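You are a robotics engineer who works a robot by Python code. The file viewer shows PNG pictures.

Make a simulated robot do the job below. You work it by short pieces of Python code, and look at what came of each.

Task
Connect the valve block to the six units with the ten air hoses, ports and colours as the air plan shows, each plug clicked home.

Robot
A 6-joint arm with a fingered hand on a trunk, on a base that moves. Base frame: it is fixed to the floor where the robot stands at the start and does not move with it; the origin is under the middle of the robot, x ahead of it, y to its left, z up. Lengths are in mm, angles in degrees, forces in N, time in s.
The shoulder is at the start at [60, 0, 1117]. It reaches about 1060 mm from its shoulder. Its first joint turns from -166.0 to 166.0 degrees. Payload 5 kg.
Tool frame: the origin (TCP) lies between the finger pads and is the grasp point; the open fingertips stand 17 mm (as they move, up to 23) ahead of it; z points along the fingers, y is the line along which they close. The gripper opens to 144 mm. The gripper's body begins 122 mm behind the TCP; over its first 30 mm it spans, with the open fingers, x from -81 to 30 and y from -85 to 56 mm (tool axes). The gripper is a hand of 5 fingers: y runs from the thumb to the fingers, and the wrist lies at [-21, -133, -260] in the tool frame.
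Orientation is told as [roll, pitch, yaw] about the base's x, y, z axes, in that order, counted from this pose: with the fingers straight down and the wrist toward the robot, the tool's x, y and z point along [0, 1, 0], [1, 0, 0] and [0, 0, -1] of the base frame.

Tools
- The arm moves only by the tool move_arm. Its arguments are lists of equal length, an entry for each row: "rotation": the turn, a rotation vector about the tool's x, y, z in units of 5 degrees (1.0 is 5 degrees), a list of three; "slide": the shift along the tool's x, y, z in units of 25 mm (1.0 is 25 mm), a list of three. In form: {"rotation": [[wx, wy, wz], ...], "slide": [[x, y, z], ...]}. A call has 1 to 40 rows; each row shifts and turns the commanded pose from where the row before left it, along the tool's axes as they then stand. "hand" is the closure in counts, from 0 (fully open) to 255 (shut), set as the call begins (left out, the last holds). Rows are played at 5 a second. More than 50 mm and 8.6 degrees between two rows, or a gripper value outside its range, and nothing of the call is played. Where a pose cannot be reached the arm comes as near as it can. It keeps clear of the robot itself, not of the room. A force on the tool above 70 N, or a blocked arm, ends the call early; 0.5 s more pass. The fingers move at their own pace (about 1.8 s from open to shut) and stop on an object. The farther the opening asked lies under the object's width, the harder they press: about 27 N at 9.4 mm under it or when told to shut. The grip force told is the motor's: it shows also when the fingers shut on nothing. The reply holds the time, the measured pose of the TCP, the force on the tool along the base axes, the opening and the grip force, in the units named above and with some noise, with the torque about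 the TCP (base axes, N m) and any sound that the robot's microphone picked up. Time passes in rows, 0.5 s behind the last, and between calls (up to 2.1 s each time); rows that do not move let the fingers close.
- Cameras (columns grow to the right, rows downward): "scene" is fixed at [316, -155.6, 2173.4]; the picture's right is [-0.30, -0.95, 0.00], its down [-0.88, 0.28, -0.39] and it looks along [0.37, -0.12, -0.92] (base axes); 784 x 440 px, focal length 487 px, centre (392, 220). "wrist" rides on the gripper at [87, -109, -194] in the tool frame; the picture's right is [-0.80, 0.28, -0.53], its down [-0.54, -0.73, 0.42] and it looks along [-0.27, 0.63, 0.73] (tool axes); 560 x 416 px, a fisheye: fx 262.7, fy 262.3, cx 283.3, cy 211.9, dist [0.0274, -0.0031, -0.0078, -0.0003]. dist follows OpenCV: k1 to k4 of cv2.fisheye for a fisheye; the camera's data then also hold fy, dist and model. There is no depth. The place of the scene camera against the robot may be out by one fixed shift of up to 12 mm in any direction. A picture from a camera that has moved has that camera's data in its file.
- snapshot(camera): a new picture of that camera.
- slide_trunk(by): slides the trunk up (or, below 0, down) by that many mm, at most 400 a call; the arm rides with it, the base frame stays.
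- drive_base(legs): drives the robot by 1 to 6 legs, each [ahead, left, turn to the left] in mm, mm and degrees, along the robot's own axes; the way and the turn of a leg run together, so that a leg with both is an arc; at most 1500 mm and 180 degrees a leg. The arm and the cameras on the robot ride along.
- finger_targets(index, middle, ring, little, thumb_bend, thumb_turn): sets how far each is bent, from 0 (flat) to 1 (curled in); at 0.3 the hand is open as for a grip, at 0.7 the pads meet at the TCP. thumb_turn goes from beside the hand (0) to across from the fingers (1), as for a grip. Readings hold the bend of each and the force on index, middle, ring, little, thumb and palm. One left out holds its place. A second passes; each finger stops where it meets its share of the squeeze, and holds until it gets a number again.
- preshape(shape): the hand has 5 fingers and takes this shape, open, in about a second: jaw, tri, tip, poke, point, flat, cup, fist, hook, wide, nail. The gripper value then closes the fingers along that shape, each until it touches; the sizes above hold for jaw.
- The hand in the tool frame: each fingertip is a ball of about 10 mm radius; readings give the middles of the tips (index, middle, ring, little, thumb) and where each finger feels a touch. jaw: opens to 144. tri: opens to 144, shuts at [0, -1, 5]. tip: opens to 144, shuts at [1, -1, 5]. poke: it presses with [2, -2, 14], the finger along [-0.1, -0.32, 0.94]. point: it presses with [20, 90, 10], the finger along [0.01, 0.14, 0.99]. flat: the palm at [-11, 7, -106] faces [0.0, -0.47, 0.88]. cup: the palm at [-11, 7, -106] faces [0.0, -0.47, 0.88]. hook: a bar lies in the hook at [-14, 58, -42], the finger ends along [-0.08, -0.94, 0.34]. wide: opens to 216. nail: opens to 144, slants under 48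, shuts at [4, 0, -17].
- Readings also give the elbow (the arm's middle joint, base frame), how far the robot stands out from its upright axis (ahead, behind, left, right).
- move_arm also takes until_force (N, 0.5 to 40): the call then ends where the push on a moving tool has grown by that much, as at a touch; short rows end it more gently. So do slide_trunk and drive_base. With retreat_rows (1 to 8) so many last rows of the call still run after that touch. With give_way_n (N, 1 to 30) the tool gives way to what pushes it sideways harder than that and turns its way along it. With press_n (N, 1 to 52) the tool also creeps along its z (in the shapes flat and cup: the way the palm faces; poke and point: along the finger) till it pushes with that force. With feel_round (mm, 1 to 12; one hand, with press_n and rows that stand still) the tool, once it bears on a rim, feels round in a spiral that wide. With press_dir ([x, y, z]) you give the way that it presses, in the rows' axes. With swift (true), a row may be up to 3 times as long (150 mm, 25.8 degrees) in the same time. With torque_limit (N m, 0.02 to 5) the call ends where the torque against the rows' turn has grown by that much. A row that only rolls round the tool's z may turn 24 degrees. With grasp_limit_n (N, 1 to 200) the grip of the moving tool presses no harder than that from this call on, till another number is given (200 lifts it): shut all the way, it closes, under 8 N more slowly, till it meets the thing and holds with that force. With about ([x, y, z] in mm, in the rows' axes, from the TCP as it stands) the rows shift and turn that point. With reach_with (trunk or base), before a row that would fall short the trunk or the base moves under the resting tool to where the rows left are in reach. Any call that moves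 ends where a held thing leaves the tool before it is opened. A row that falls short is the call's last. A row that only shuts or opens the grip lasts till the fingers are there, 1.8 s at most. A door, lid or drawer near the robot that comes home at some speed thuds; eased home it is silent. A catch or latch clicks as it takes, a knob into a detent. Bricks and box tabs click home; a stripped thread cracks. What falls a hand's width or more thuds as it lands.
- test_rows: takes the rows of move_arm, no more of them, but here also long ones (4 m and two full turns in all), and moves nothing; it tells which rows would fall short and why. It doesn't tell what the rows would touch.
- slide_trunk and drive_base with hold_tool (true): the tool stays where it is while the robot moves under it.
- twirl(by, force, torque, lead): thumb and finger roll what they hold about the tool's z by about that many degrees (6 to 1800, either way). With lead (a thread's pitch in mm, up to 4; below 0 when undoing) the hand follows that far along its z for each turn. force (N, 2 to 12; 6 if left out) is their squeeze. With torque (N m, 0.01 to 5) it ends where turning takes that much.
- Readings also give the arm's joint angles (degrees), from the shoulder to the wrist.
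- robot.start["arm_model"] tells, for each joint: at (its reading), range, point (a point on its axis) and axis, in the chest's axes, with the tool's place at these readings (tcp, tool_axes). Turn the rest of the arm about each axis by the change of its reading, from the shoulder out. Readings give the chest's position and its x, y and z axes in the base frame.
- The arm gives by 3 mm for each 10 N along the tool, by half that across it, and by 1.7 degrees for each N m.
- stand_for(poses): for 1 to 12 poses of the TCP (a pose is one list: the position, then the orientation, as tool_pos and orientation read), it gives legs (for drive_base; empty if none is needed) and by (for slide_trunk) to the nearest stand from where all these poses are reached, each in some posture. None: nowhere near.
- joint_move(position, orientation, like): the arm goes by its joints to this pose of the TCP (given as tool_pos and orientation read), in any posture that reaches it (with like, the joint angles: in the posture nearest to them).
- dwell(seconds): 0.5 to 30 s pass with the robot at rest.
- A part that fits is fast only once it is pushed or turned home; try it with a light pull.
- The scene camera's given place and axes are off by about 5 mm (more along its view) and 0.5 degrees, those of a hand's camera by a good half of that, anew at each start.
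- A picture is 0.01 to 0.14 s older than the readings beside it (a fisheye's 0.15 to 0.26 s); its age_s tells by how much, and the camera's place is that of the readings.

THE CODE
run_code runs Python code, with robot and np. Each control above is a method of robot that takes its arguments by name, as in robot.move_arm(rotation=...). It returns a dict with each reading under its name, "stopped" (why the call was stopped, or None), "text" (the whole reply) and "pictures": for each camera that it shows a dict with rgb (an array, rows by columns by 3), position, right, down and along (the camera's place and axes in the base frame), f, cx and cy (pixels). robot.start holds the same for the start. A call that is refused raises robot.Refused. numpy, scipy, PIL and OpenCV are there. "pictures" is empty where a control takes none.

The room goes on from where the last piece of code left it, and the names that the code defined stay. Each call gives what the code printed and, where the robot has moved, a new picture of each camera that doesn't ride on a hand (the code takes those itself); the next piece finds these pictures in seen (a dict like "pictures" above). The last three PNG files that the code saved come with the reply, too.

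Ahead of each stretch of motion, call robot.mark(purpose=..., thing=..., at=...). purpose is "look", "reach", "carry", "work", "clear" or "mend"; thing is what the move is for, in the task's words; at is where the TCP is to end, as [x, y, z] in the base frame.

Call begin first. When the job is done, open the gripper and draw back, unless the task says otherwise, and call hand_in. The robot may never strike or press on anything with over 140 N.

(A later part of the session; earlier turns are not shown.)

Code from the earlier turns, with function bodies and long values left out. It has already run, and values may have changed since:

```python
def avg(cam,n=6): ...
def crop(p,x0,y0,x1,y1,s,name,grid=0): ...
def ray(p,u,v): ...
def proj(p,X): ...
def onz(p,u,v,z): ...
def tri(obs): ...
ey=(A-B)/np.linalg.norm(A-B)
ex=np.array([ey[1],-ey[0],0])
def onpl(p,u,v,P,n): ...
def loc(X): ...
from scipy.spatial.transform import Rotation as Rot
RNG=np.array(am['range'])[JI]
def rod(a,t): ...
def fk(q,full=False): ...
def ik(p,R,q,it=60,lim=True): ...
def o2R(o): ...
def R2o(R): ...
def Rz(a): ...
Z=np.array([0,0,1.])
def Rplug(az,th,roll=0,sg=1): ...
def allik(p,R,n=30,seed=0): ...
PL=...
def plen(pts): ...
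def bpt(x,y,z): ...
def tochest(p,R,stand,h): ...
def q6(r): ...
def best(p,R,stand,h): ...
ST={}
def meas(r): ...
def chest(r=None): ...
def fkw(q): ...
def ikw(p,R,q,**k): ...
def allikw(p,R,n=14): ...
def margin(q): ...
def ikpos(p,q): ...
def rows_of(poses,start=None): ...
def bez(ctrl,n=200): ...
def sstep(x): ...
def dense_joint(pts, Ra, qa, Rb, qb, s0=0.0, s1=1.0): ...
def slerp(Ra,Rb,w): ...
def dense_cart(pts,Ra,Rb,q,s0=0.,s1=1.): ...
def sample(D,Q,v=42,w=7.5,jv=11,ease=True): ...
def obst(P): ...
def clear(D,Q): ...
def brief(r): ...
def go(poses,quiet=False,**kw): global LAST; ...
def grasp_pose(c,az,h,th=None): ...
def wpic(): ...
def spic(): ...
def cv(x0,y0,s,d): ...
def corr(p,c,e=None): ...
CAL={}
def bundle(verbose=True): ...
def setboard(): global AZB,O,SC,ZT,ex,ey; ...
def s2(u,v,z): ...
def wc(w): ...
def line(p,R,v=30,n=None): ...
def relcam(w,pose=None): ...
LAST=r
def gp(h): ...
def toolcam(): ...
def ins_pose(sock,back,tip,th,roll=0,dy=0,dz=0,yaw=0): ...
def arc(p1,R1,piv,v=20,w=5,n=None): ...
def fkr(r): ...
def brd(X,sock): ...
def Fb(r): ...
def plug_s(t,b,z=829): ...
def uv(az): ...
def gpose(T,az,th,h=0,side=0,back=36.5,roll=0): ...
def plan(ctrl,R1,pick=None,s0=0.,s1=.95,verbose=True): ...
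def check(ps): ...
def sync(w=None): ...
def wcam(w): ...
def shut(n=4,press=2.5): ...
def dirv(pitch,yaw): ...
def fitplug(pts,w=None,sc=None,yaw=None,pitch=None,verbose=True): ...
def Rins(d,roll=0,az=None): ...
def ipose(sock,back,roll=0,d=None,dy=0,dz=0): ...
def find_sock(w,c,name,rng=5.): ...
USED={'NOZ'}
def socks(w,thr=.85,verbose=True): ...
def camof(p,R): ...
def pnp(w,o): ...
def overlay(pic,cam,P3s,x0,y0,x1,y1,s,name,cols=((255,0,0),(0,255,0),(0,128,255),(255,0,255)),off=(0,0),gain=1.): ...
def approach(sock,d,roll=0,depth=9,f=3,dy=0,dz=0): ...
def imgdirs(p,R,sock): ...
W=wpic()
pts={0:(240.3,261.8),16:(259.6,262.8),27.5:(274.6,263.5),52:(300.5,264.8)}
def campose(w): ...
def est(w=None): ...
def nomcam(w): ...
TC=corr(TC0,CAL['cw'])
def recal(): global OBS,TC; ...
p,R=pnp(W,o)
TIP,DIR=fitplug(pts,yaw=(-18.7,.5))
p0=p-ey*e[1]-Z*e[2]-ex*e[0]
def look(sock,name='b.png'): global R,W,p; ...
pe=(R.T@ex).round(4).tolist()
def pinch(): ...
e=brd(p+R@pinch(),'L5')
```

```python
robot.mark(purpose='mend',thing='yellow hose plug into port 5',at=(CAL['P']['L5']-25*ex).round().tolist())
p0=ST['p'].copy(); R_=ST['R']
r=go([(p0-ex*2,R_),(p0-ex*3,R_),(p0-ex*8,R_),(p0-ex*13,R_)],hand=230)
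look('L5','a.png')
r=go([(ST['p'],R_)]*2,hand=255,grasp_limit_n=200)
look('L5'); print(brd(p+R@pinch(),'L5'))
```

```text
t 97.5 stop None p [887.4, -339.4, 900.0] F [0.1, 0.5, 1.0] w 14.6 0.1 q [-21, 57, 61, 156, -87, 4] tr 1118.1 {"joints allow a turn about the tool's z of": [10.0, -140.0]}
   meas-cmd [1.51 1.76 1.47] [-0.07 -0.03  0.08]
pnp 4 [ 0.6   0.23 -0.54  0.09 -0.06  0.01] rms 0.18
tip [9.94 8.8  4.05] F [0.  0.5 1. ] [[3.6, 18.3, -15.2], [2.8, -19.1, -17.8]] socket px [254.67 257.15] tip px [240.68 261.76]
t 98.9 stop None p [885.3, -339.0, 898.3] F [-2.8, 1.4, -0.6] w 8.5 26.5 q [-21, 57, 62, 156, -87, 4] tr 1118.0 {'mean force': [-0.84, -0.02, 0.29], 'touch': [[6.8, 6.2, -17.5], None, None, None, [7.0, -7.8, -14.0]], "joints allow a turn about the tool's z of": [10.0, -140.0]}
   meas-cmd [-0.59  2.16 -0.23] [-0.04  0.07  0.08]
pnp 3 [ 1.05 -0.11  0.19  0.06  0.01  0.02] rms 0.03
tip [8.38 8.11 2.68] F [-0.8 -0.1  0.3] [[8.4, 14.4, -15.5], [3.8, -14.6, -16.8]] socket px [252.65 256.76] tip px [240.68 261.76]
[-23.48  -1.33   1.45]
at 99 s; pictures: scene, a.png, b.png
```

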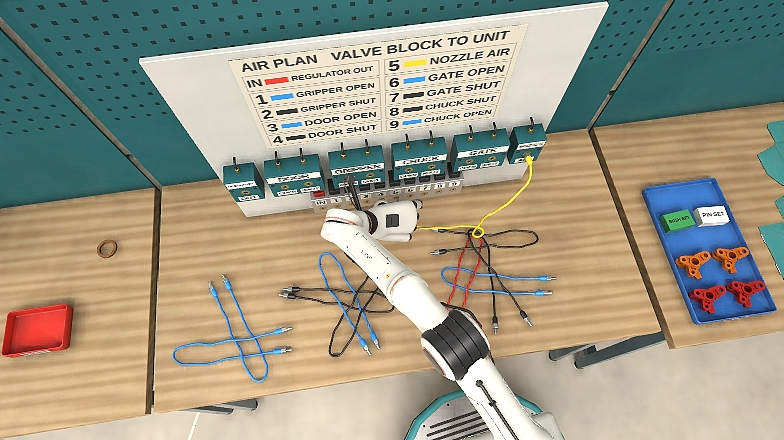

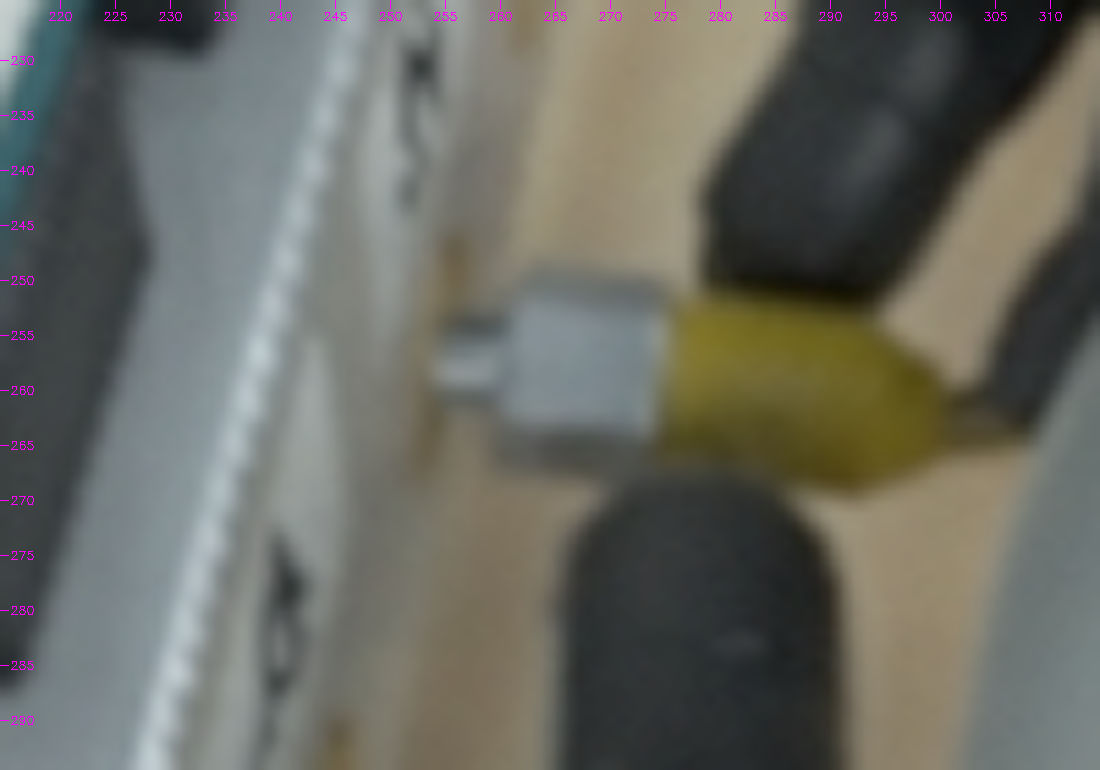

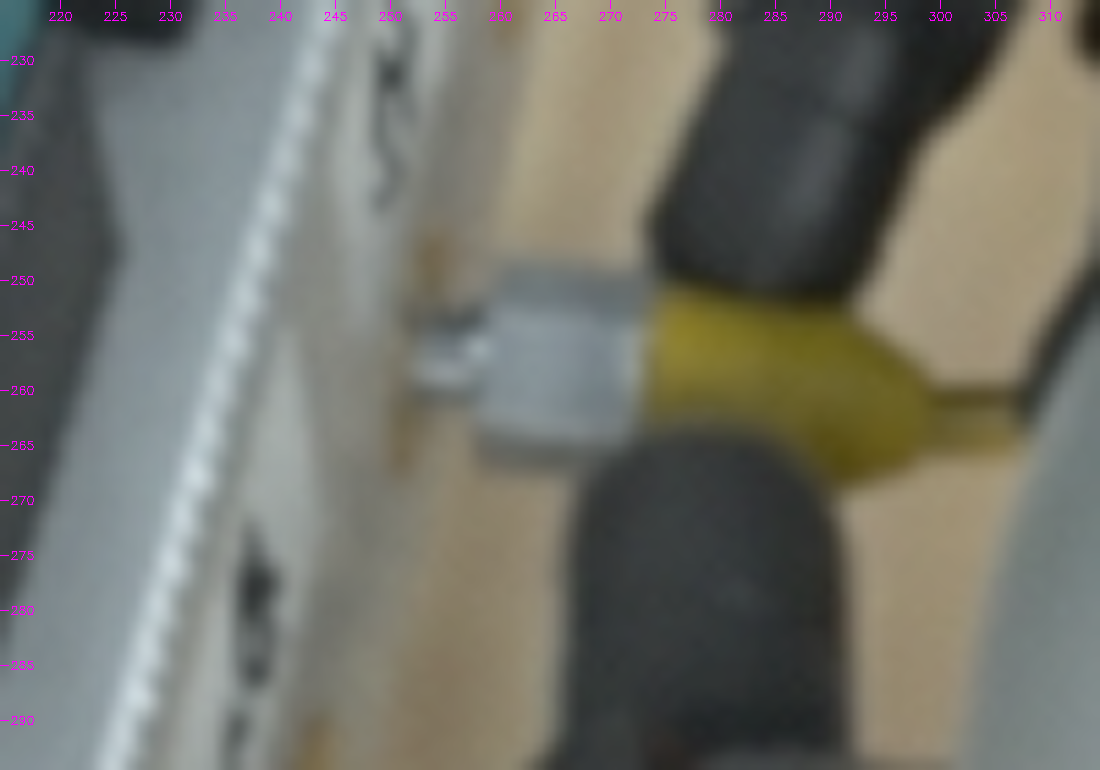

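```python
robot.mark(purpose='work',thing='yellow hose plug into port 5',at=(CAL['P']['L5']-20*ex).round().tolist())
p0=ST['p'].copy()
r=go([(p0+ex*s,R_) for s in (2,4,6,8,10,12)],until_force=20)
look('L5'); print(brd(p+R@pinch(),'L5'),brd(p+R@TC['position'],'L5'))
```

```text
t 100.5 stop None p [894.6, -339.6, 898.2] F [-12.1, 1.2, 1.4] w 9.4 26.5 q [-21, 59, 58, 157, -88, 4] tr 1117.7 {'touch': [[6.9, 8.1, -16.6], None, None, None, [3.8, -7.5, -16.2]], "joints allow a turn about the tool's z of": [10.0, -140.0], 'heard': 'snap'}
   meas-cmd [-3.16  3.36 -0.33] [-0.17  0.   -0.02]
pnp 1 [-0.6  -0.17  0.72  0.   -0.05 -0.01] rms 0.01
tip [15.56  8.5   3.11] F [-12.1  -0.6   1.4] [[8.6, 14.6, -17.1], [1.4, -14.1, -17.4]] socket px [261.  257.9] tip px [240.68 261.76]
[-18.14  -1.69   1.58] [-24.48 110.85 194.41]
at 100 s; pictures: scene, b.png
```

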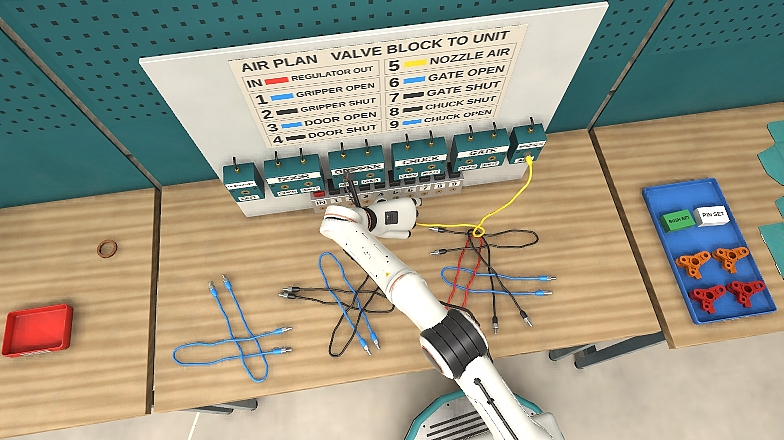

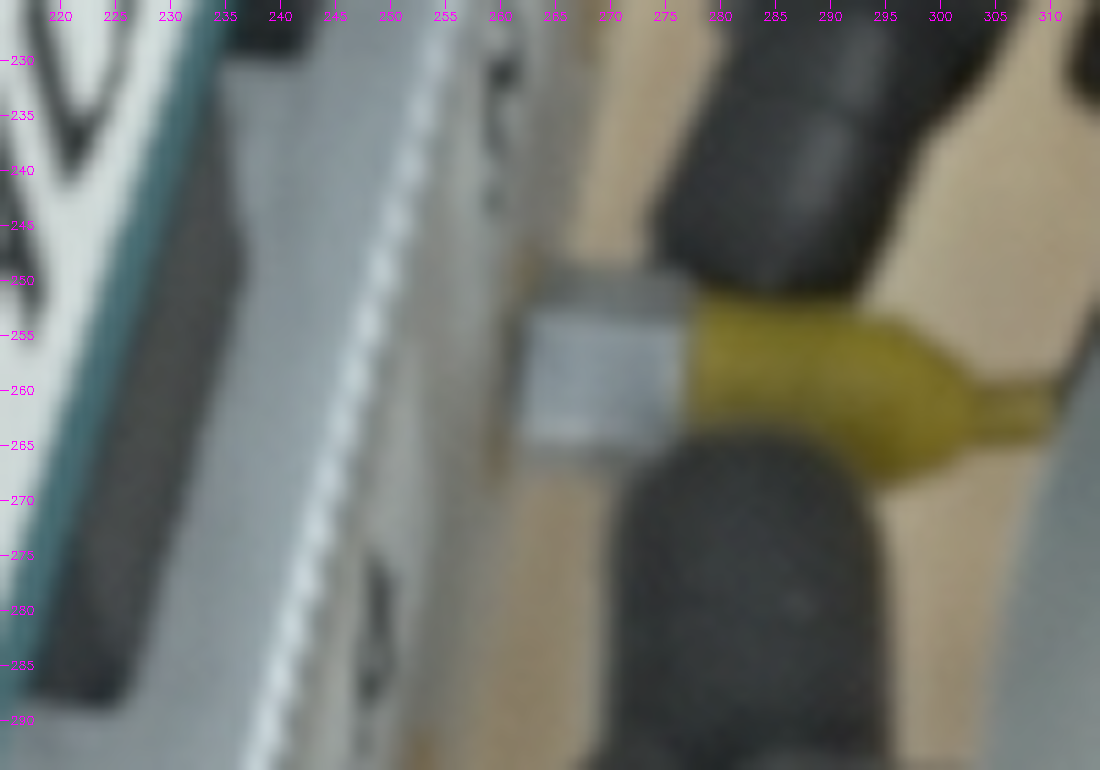

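```python
p0=ST['p'].copy()
r=go([(p0-ex*s,R_) for s in (4,7,8.5)]); print(Fb(r))
look('L5'); USED.add('L5')
for k in ['C4a','C4b','C2a','C2b','C1a','C1b','B1a','B1b']:
    T,az=plug_s(*PL[k])
    for th in (30,35,40): print('  ',k,th,np.round(allikw(*gpose(T,az,th))).astype(int).tolist())
TIP=np.array([38.5,-3.2,-4.])
for k,th,ro in [('L6',19,-10),('L6',27,-10),('L7',19,-10),('L9',19,-10),('L9',27,-10),('GaO',14,0),('GaS',14,0),('CO',14,0),('CS',14,0)]: print(k,th,np.round(allikw(*ipose(k,0,ro,dirv(th,0)))).astype(int).tolist())
```

```text
t 101.2 stop None p [893.7, -339.5, 898.0] F [8.3, -1.1, -0.7] w 8.1 27.0 q [-21, 58, 60, 156, -87, 4] tr 1117.9 {'touch': [[7.0, 7.5, -15.3], None, None, None, [4.8, -6.8, -16.8]], "joints allow a turn about the tool's z of": [10.0, -140.0]}
   meas-cmd [ 4.35  2.19 -0.53] [ 0.02 -0.06  0.08]
[ 8.4  0.2 -0.7]
pnp 1 [ 0.67 -0.2   0.97  0.    0.05  0.01] rms 0.02
tip [15.31  9.14  3.61] F [ 8.4  0.2 -0.7] [[7.7, 13.7, -16.2], [1.8, -14.7, -18.1]] socket px [260.89 257.56] tip px [240.68 261.76]
tip [ 564.45 -714.47  829.  ] board [-334. -442.    7.] az -107.5 len 51.5
   C4a 30 [[15, 55, 78, -56, 107, 168], [15, 55, 78, -168, -107, 56]]
   C4a 35 [[13, 57, 78, -59, 109, 171], [13, 57, 78, -169, -109, 61]]
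   C4a 40 [[12, 59, 77, -63, 111, 174], [12, 59, 77, -171, -111, 67]]
tip [ 528.84 -686.11  829.  ] board [-374. -419.    7.] az -106.8 len 50.1
   C4b 30 [[13, 50, 89, -52, 101, 174], [13, 50, 89, -170, -101, 56]]
   C4b 35 [[11, 51, 89, -55, 103, 178], [11, 51, 89, -171, -103, 61]]
   C4b 40 [[9, 53, 87, -59, 105, -179], [9, 53, 87, -173, -105, 67]]
tip [ 469.06 -491.97  829.  ] board [-462. -236.    7.] az 161.8 len 50.6
   C2a 30 [[29, 44, 102, 7, 88, -137], [29, 44, 102, -122, -88, 95]]
   C2a 35 [[28, 47, 98, 4, 93, -135], [28, 47, 98, -121, -93, 101]]
   C2a 40 [[28, 50, 93, 0, 99, -134], [28, 50, 93, -119, -99, 107]]
tip [ 460.92 -569.43  829.  ] board [-458. -314.    7.] az -174.2 len 54.3
   C2b 30 [[27, 49, 90, -15, 102, -153], [27, 49, 90, -131, -102, 91]]
   C2b 35 [[26, 53, 86, -18, 107, -151], [26, 53, 86, -130, -107, 97]]
   C2b 40 [[25, 56, 82, -23, 113, -151], [25, 56, 82, -128, -113, 104]]
tip [ 823.48 -418.9   829.  ] board [-122. -111.    7.] az 62.3 len 49.5
   C1a 30 [[12, 40, 109, 131, 22, -113], [12, 40, 109, -38, -22, 78]]
   C1a 35 [[14, 41, 110, 126, 29, -110], [14, 41, 110, -39, -29, 84]]
   C1a 40 [[15, 43, 110, 123, 35, -109], [15, 43, 110, -39, -35, 89]]
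tip [ 742.54 -394.52  829.  ] board [-206.  -99.    7.] az 84.5 len 50.7
   C1b 30 [[18, 38, 112, 92, 37, -104], [18, 38, 112, -69, -37, 95]]
   C1b 35 [[20, 40, 111, 89, 43, -104], [20, 40, 111, -69, -43, 99]]
   C1b 40 [[21, 43, 110, 86, 49, -103], [21, 43, 110, -68, -49, 102]]
tip [ 519.   -147.07  829.  ] board [-464.  112.    7.] az -164.6 len 51.8
   B1a 30 [[-18, 54, 80, 12, 92, -125], [-18, 54, 80, -113, -92, 110]]
   B1a 35 [[-18, 58, 75, 8, 99, -124], [-18, 58, 75, -111, -99, 117]]
   B1a 40 [[-18, 62, 69, 5, 106, -123], [-18, 62, 69, -108, -106, 124]]
tip [ 526.84 -174.78  829.  ] board [-452.   86.    7.] az -171.1 len 50.6
   B1b 30 [[-13, 52, 84, 14, 89, -124], [-13, 52, 84, -113, -89, 108]]
   B1b 35 [[-13, 56, 79, 11, 96, -123], [-13, 56, 79, -111, -96, 115]]
   B1b 40 [[-13, 60, 74, 8, 102, -122], [-13, 60, 74, -108, -103, 122]]
L6 19 [[-19, 57, 63, -79, 92, 115], [-19, 57, 63, 156, -92, -11]]
L6 27 [[-20, 54, 72, -83, 84, 130], [-20, 54, 72, 146, -84, -2]]
L7 19 [[-16, 53, 69, -79, 87, 117], [-16, 53, 69, 152, -87, -12]]
L9 19 [[-9, 49, 77, -79, 78, 121], [-9, 49, 77, 145, -78, -15]]
L9 27 [[-9, 46, 85, -85, 71, 136], [-9, 46, 85, 134, -71, -5]]
GaO 14 [[-3, 37, 69, -67, 88, 92], [-3, 37, 69, 165, -88, -37]]
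GaS 14 [[2, 35, 71, -65, 83, 90], [2, 35, 71, 162, -83, -42]]
CO 14 [[-16, 47, 51, -72, 106, 90], [-16, 47, 51, 174, -106, -24]]
CS 14 [[-11, 42, 60, -70, 98, 92], [-11, 42, 60, 170, -98, -28]]
at 101 s; pictures: scene, b.png
```

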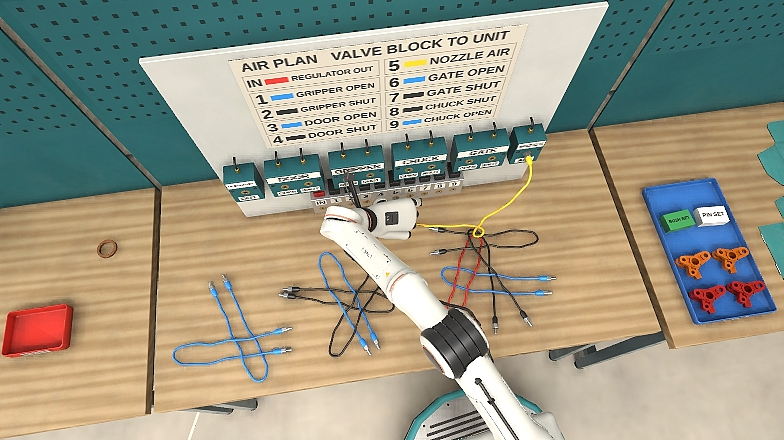

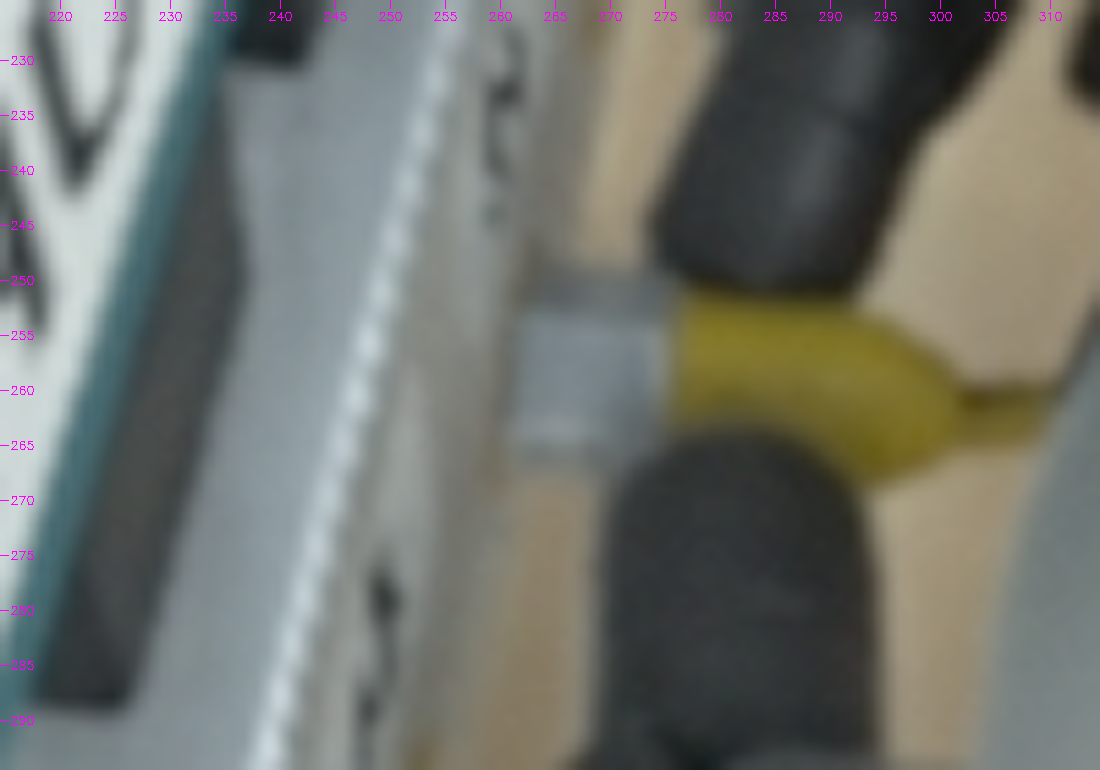

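```python
def plan(ctrl,R1,pick=None,s0=0.,s1=.95,verbose=True):
    pts=bez([ST['p']]+list(ctrl)); out=[]
    qa,ok=ikw(ST['p'],ST['R'],ST['q'],lim=False); qa=np.clip(qa,RNG[:,0],RNG[:,1])
    for qb in allikw(pts[-1],R1,20):
        if margin(qb)<1: continue
        if pick and not pick(qb): continue
        try: D,Q=dense_joint(pts,ST['R'],qa,R1,qb,s0,s1)
        except Exception as e:
            if verbose: print('  no',qb.round(),str(e)[:80])
            continue
        ps=sample(D,Q); cl=clear(D,Q); mg=min(margin(q) for q in Q[3:])
        rot=sum(np.degrees(Rot.from_matrix(a[1].T@b[1]).magnitude()) for a,b in zip(ps,ps[1:]))
        if verbose: print('  end',qb.round(),'rows',len(ps),'clear',cl,'margin',round(mg),'turn',round(rot),'of',round(np.degrees(Rot.from_matrix(ST['R'].T@R1).magnitude())),'max tilt',round(max(np.degrees(np.arccos(-R[2,2])) for p,R in ps)))
        if mg>=0: out.append((len(ps),ps,cl,qb,Q,D))
    out.sort(key=lambda o:o[0]); return out
S=spic(); crop(S,340,310,400,370,14,'a.png',5)
sync(W); T,az=plug_s(*PL['B1b']); th=35
p1,R1=gpose(T,az,th,h=16,side=-4); p0=ST['p']
pl=plan([p0+Z*90-ex*40,p0+Z*130-ex*170,p1+Z*200,p1+Z*60,p1],R1,s0=.08,s1=.88)
for o in pl: check(o[1])
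```

```text
tip [ 526.84 -174.78  829.  ] board [-452.   86.    7.] az -171.1 len 50.6
  end [ -13.   54.   80.   10.   97. -123.] rows 32 clear (4, 0, 0) margin 7 turn 208 of 154 max tilt 35
  end [ -13.   54.   80. -111.  -97.  116.] rows 37 clear (4, 0, 0) margin 0 turn 244 of 154 max tilt 63
  test: every row is in reach
  test: would fall short: row 17 (row 17: joint 3 at its end (1 is at the shoulder); short by 7.0 mm and 3.0 degrees; another posture of the arm reaches the last pose; with reach_with the robot looks for a place from which the rows are in reach)
at 101 s; pictures: scene, a.png
```

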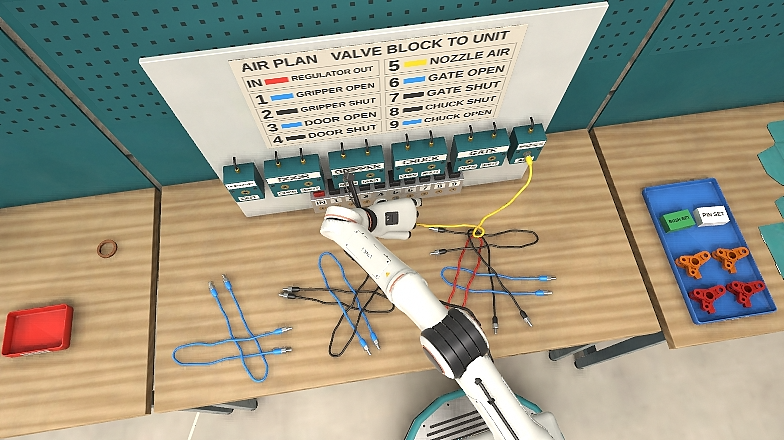

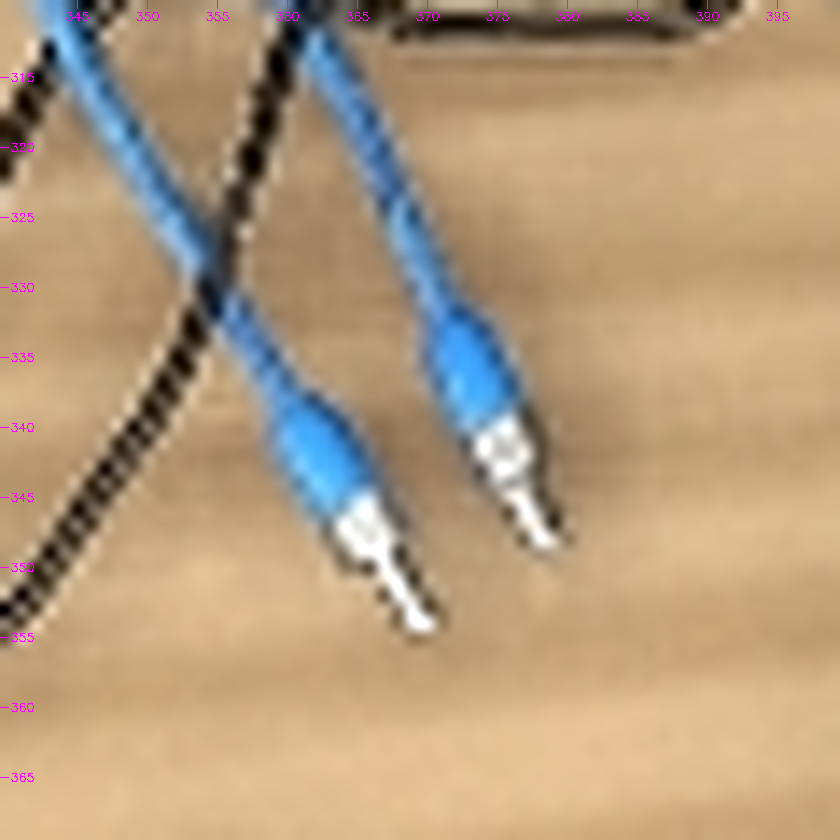

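```python
pl=plan([p0+Z*70-ex*55,p0+Z*130-ex*170,p1+Z*200,p1+Z*60,p1],R1,s0=.08,s1=.88,pick=lambda q:q[4]>0)
if check(pl[0][1]):
    robot.mark(purpose='reach',thing='blue hose for port 6',at=gpose(T,az,th)[0].round().tolist())
    r=go([(ST['p'],ST['R'])]*2+pl[0][1],hand=208)
    W=wpic(); sync(W); c=wcam(W)
    overlay(W,c,[[T-uv(az)*s for s in(0,16,27.5,52)]],215,200,335,310,9,'b.png'); crop(W,0,0,560,416,2,'a.png')
```

```text
end [ -13.   54.   80.   10.   97. -123.] rows 32 clear (4, 0, 0) margin 8 turn 208 of 154 max tilt 35
  test: every row is in reach
t 110.0 stop None p [559.0, -173.5, 832.8] F [-0.3, -0.3, -0.2] w 27.0 0.1 q [-13, 54, 80, 10, 97, -123] tr 1117.7 {"joints allow a turn about the tool's z of": [210.0, -40.0]}
   meas-cmd [-2.58 -0.6  -1.12] [-0.13  0.18  0.33]
at 110 s; pictures: scene, b.png, a.png
```

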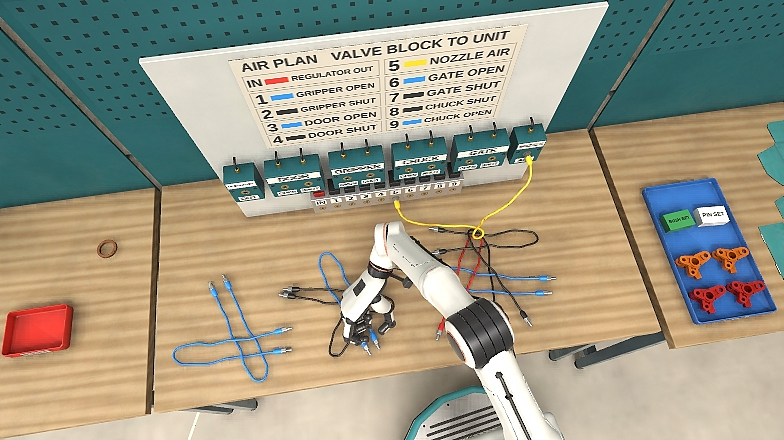

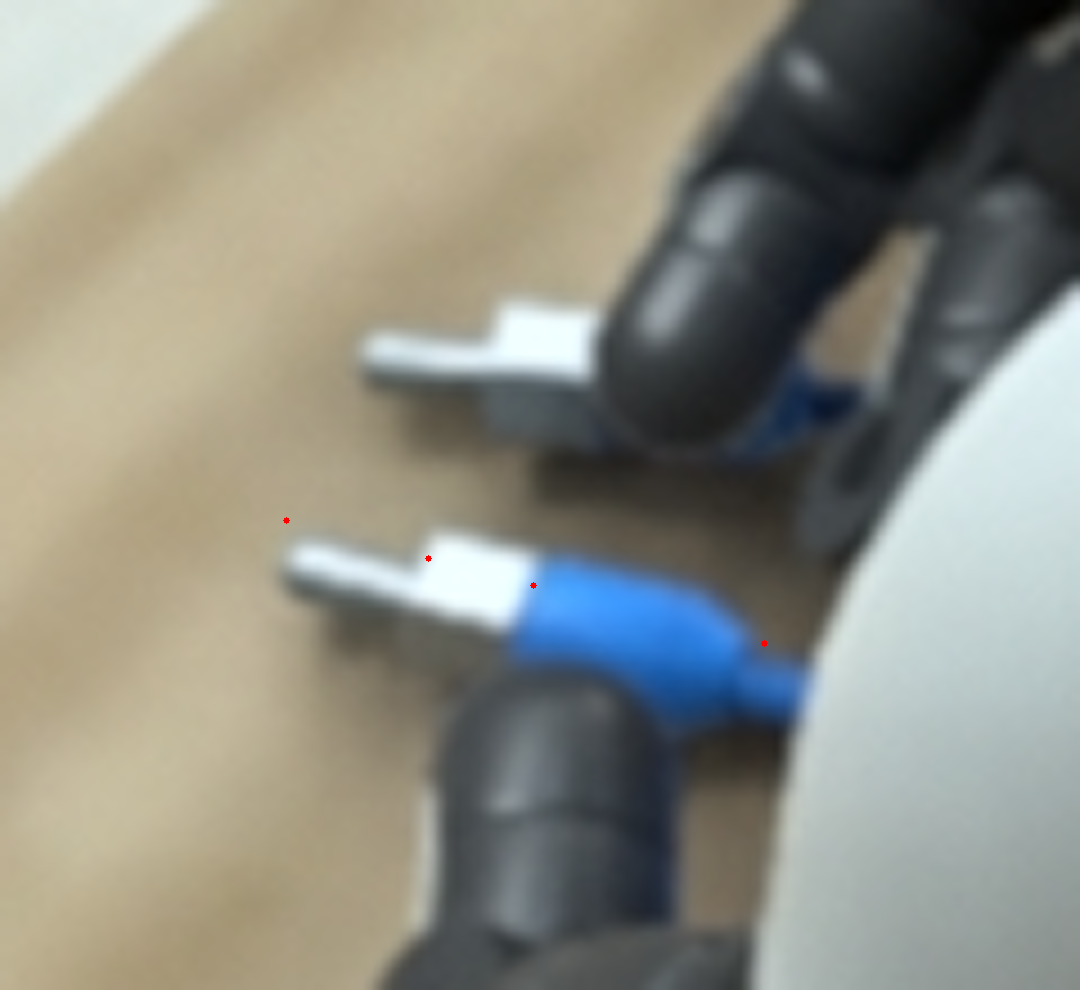

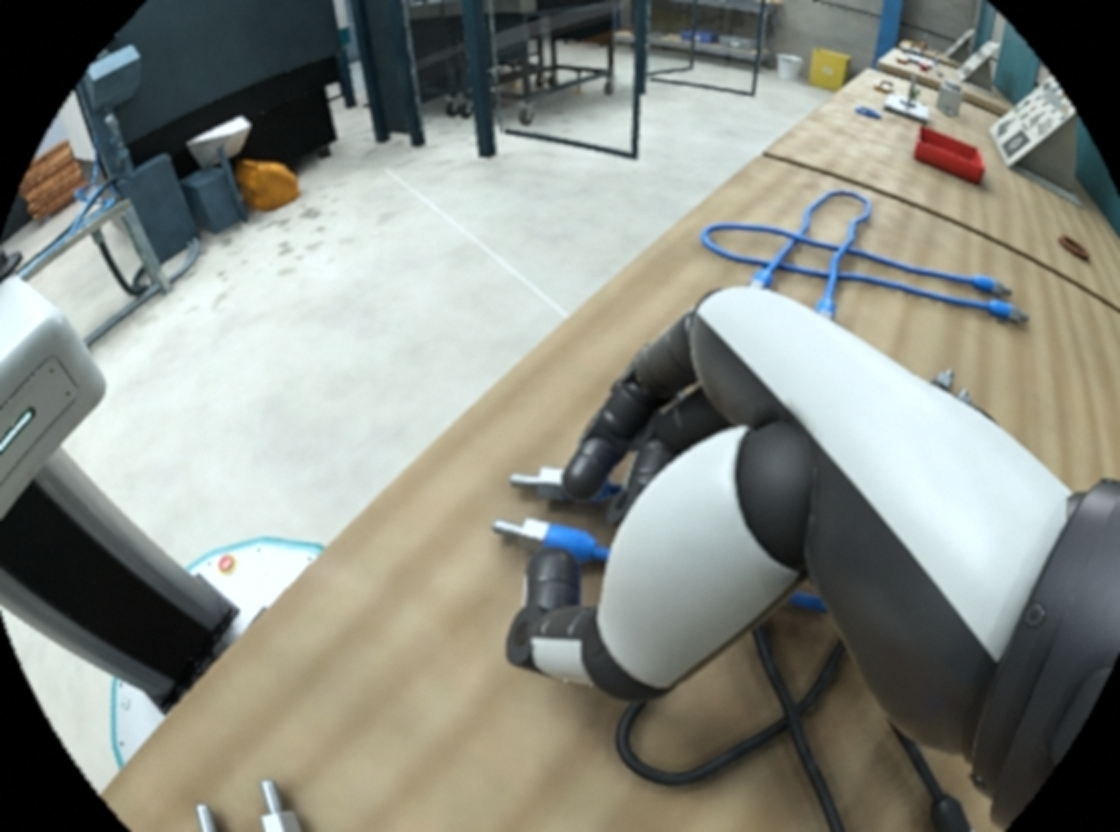

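```python
def plug_w(t,b,s=52,z=828.5,w=None):
    c=wcam(w or W); T=onz(c,*t,z);B=onz(c,*b,z); d=T-B; az=np.degrees(np.arctan2(d[1],d[0])); print('tip',T,'az',az.round(1),'len',np.linalg.norm(d).round(1),'/',s); return T,az
def descend(T,az,th,sweep=0,back=36.5,h0=10,extra=4):
    # sweep>0: toward the index finger's side, <0: toward the thumb's
    sg=np.sign(sweep); L=abs(sweep)
    if L:
        way=[(h0,4*sg),(7,12*sg),(1.5,sweep-2*sg),(-extra,sweep)] if L>16 else [(h0,2*sg),(2,sweep),(-extra,sweep)]
    else: way=[(4,0),(-extra,0)]
    ps=[]; pp=ST['p']
    for k,(h,s) in enumerate(way):
        P,R=gpose(T,az,th,h,s,back); v=4.5 if k<len(way)-1 else 1.8
        n=max(1,int(np.ceil(np.linalg.norm(P-pp)/v))); ps+=[(pp+(P-pp)*(i+1)/n,R) for i in range(n)]; pp=P
    r=go(ps,until_force=2.5); h=est()[0][2]-gpose(T,az,th)[0][2]; print('height over contact',h.round(1),r['finger forces'])
    return h
def lift(hs=(6,14,28,45)):
    global W
    p0=ST['p'].copy(); R=ST['R']
    r=go([(p0+Z*h,R) for h in hs]); print(np.array(r['fingertips'])[[0,4]].tolist(),r['finger forces'])
    W=wpic(); sync(W)
def show(w,name,box=(225,225,325,305),s=10,g=.75):
    w=dict(w); w['rgb']=np.clip(255*(w['rgb']/255.)**g,0,255).astype(np.uint8); crop(w,*box,s,name,5)
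T,az=plug_w((246,262.3),(297,275))
h=descend(T,az,th,sweep=-32)
W=wpic(); show(W,'a.png')
if abs(h)<2.2:
    shut(); W=wpic(); show(W,'b.png'); sync(W)
    robot.mark(purpose='carry',thing='blue hose to port 6',at=(CAL['P']['L6']-20*ex).round().tolist())
    lift(); show(W,'c.png')
```

```text
tip [ 529.22 -179.43  828.5 ] az -170.5 len 49.4 / 52
t 111.8 stop stopped in row 6: the force on the tool changed by as much as was asked; the commanded pose now lies on the row's line, as far along as the tool got p [564.8, -187.2, 824.0] F [0.5, -0.5, 2.5] w 27.0 0.0 q [-12, 55, 80, 9, 97, -125] tr 1117.7 {"joints allow a turn about the tool's z of": [210.0, -30.0], 'stopped in row 6': "the force on the tool changed by as much as was asked; the commanded pose now lies on the row's line, as far along as the tool got"}
   meas-cmd [-3.77 17.57 10.08] [ 0.21 -0.67 -0.02]
height over contact 6.7 [0.2, 0.0, 0.0, 0.0, 0.0, 0.0]
at 112 s; pictures: scene, a.png
```

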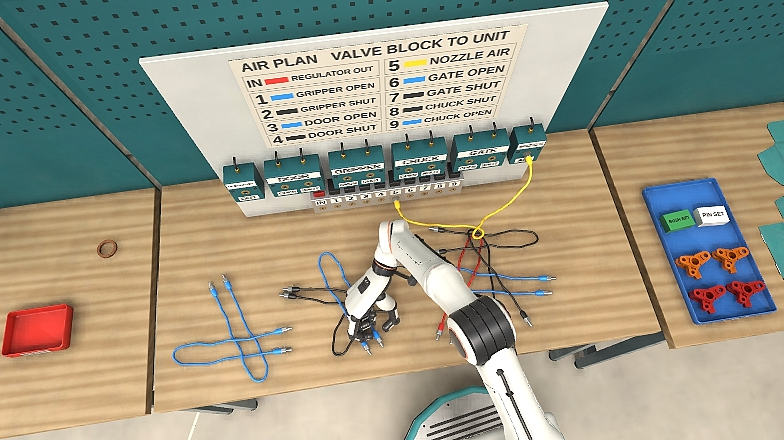

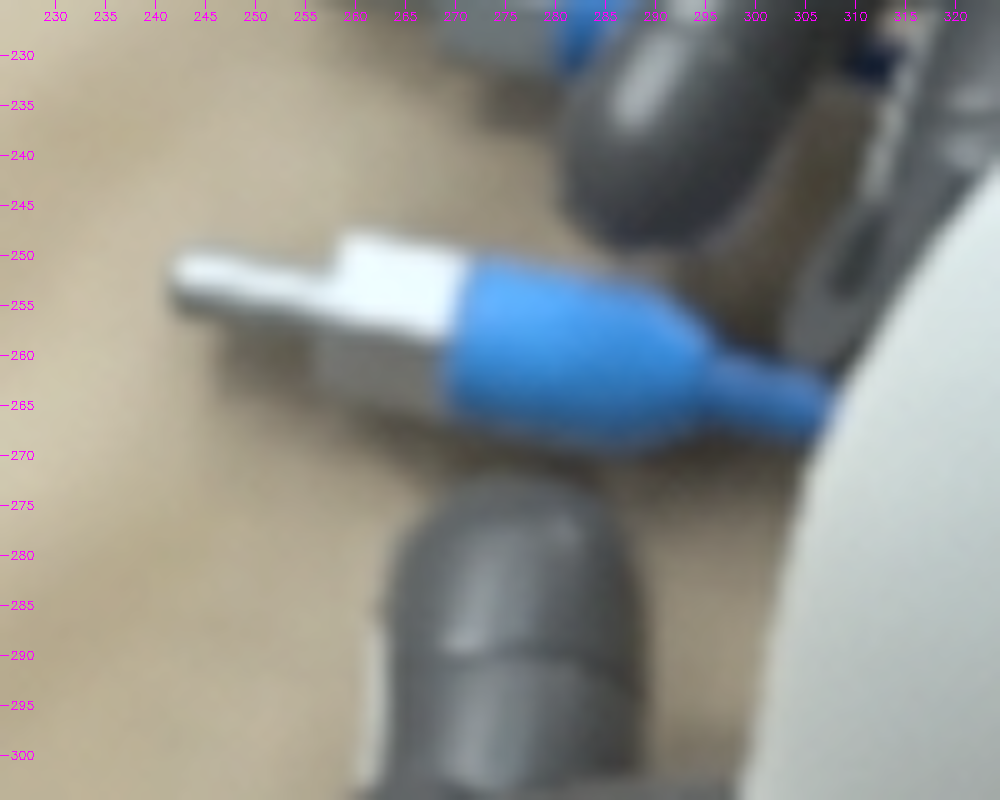

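```python
def where(r=None):
    r=r or LAST; M=np.array(r['wrist_torque'])*1000; F=np.array(r['force']); p_,R_=meas(r)
    d=np.array([-M[1],M[0],0])/F[2]; a=np.degrees(np.arctan2(R_[1,0],R_[0,0])); print('F',F,'M',M,'contact along plug',(d@uv(a)).round(),'to index side',(d@uv(a-90)).round())
where(); print(LAST['fingertips'])
S=spic(); crop(S,335,290,405,360,13,'a.png',5)
```

```text
F [ 0.5 -0.5  2.5] M [ 50. -90. -10.] contact along plug -39.0 to index side 14.0
[[2.7, 23.0, -16.5], [-11.8, -6.2, -67.5], [-35.3, -9.5, -78.8], [-51.7, -12.5, -86.7], [2.9, -25.6, -17.1]]
at 112 s; pictures: a.png
```

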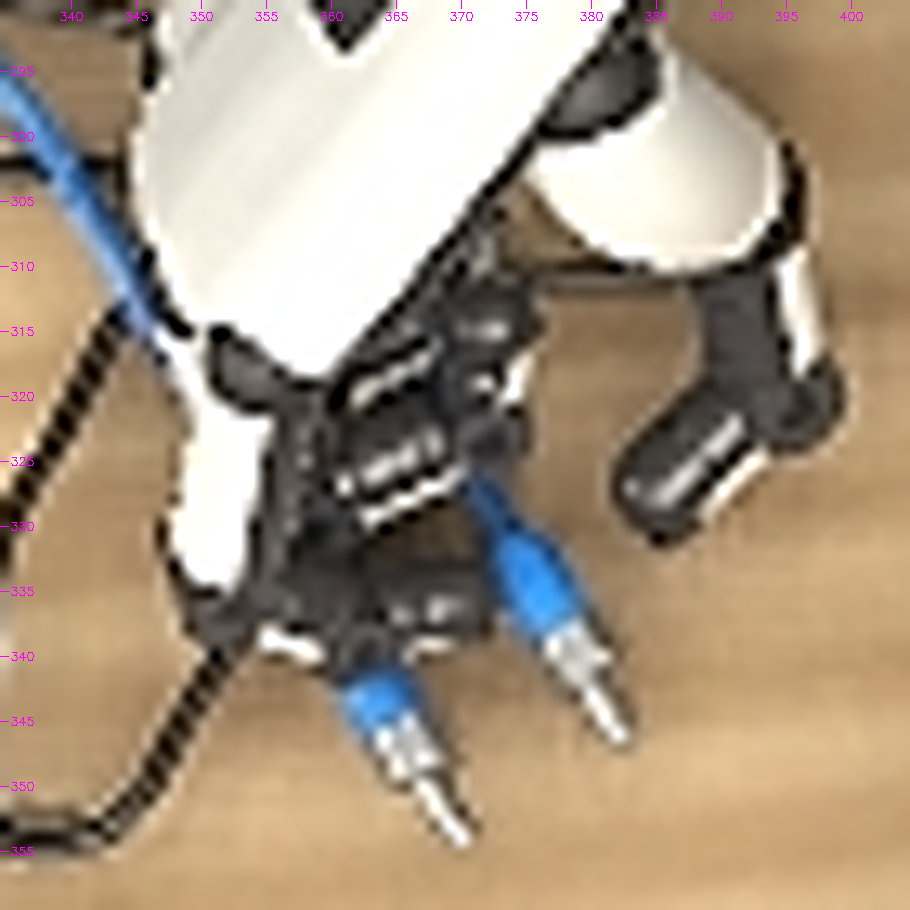

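```python
sync(W); th=26
ps=[gpose(T,az,t,h,s) for t,h,s in [(32,6.5,-17),(29,6,-20),(26,5,-23),(26,3.5,-27),(26,2,-30),(26,.3,-32),(26,-1.5,-32),(26,-3.3,-32)]]
r=go(ps,until_force=2.5); h=est()[0][2]-gpose(T,az,th)[0][2]; print('h',h); where()
W=wpic(); show(W,'a.png')
if abs(h)<2.2:
    shut(); W=wpic(); show(W,'b.png'); sync(W)
    robot.mark(purpose='carry',thing='blue hose to port 6',at=(CAL['P']['L6']-20*ex).round().tolist())
    lift(); show(W,'c.png')
```

```text
t 112.9 stop stopped in row 3: the force on the tool changed by as much as was asked; the commanded pose now lies on the row's line, as far along as the tool got p [566.1, -188.4, 824.6] F [0.7, 0.0, 0.6] w 27.3 0.1 q [-11, 53, 82, 10, 95, -126] tr 1117.6 {"joints allow a turn about the tool's z of": [210.0, -40.0], 'stopped in row 3': "the force on the tool changed by as much as was asked; the commanded pose now lies on the row's line, as far along as the tool got"}
   meas-cmd [-3.8  16.15 11.27] [-0.95  6.33 -0.12]
h 8.209344289450314
F [0.7 0.  0.6] M [ 20. -40.  10.] contact along plug -71.0 to index side 22.0
at 113 s; pictures: scene, a.png
```

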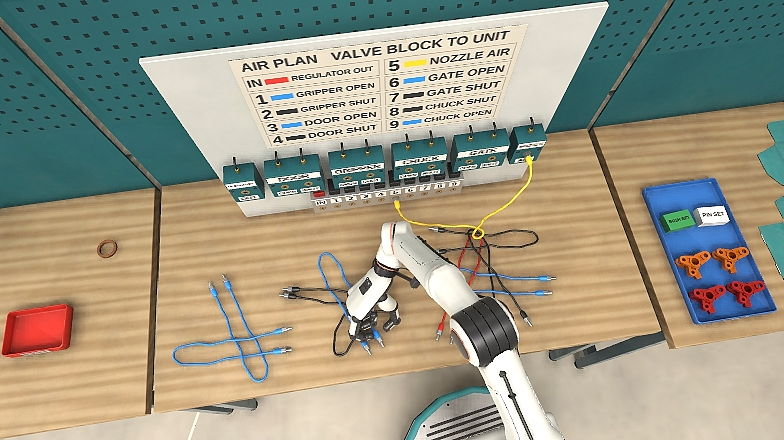

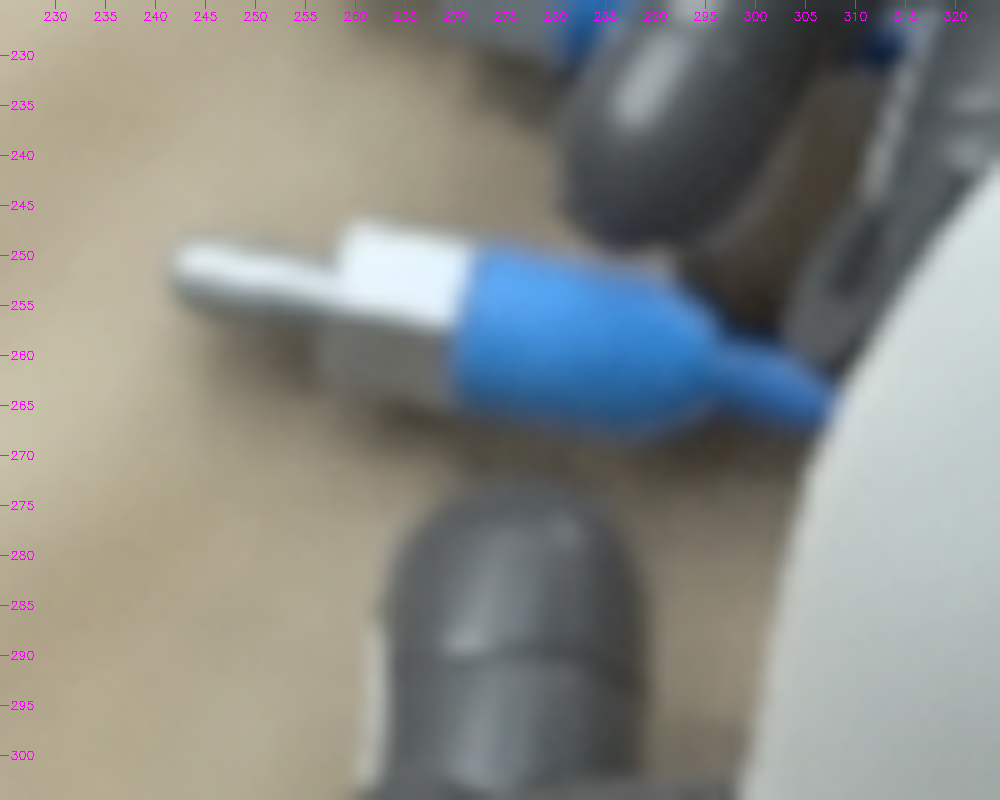

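```python
sync(W)
r=go([gpose(T,az,t,h,s) for t,h,s in [(29,7,-20),(26,5.5,-26),(26,4,-32)]]); where()
r=go([gpose(T,az,26,h,-33) for h in (2.5,1,-.5,-2,-3.5)],until_force=2.5); h=est()[0][2]-gpose(T,az,th)[0][2]; print('h',h); where()
W=wpic(); show(W,'a.png')
if abs(h)<2.2:
    shut(); W=wpic(); show(W,'b.png'); sync(W)
    robot.mark(purpose='carry',thing='blue hose to port 6',at=(CAL['P']['L6']-20*ex).round().tolist())
    lift(); show(W,'c.png')
```

```text
t 113.9 stop None p [569.9, -202.7, 818.7] F [-0.5, 0.7, 1.0] w 27.3 0.1 q [-10, 50, 87, 14, 88, -128] tr 1117.6 {'touch': [[-0.7, 15.1, -12.7], None, None, None, None], "joints allow a turn about the tool's z of": [70.0, -40.0]}
   meas-cmd [ 0.    1.85 -1.93] [ 0.25  0.35 -0.02]
F [-0.5  0.7  1. ] M [ 40. -60.  10.] contact along plug -66.0 to index side 29.0
t 115.6 stop stopped in row 5: the force on the tool changed by as much as was asked; the commanded pose now lies on the row's line, as far along as the tool got p [571.2, -204.8, 815.5] F [-0.4, 1.2, 2.0] w 26.5 0.1 q [-10, 50, 87, 14, 87, -129] tr 1117.6 {"joints allow a turn about the tool's z of": [70.0, -40.0], 'stopped in row 5': "the force on the tool changed by as much as was asked; the commanded pose now lies on the row's line, as far along as the tool got"}
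   meas-cmd [1.14 0.73 2.37] [0.26 0.25 0.08]
h -0.7758611201011263
F [-0.4  1.2  2. ] M [ 90. -90.  40.] contact along plug -52.0 to index side 37.0
t 117.6 stop None p [571.7, -204.6, 815.7] F [-1.4, 1.5, 4.8] w 6.6 27.0 q [-10, 50, 87, 14, 88, -129] tr 1117.7 {'mean force': [-0.77, 1.15, 3.57], 'touch': [[2.4, 5.0, -12.0], None, None, None, [6.6, -9.9, -10.8]], "joints allow a turn about the tool's z of": [70.0, -40.0]}
   meas-cmd [0.5 0.2 0.2] [-0.12  0.08 -0.1 ]
[[5.1, 11.2, -16.0], [4.0, -17.0, -17.8]] [27.1, 0.0, 0.0, 0.0, 25.8, 0.0]
t 119.0 stop None p [568.1, -203.6, 860.8] F [0.0, -0.2, -1.1] w 6.3 27.1 q [-10, 45, 88, 12, 91, -128] tr 1117.6 {'touch': [[2.6, 4.8, -11.0], None, None, None, [5.2, -10.6, -10.7]], "joints allow a turn about the tool's z of": [230.0, -40.0]}
   meas-cmd [-3.04  0.75 -0.72] [-0.12 -0.12 -0.13]
[[5.1, 11.2, -16.0], [4.0, -17.0, -17.8]] [25.5, 0.0, 0.1, 0.0, 22.7, 0.0]
at 119 s; pictures: scene, a.png, b.png, c.png
```

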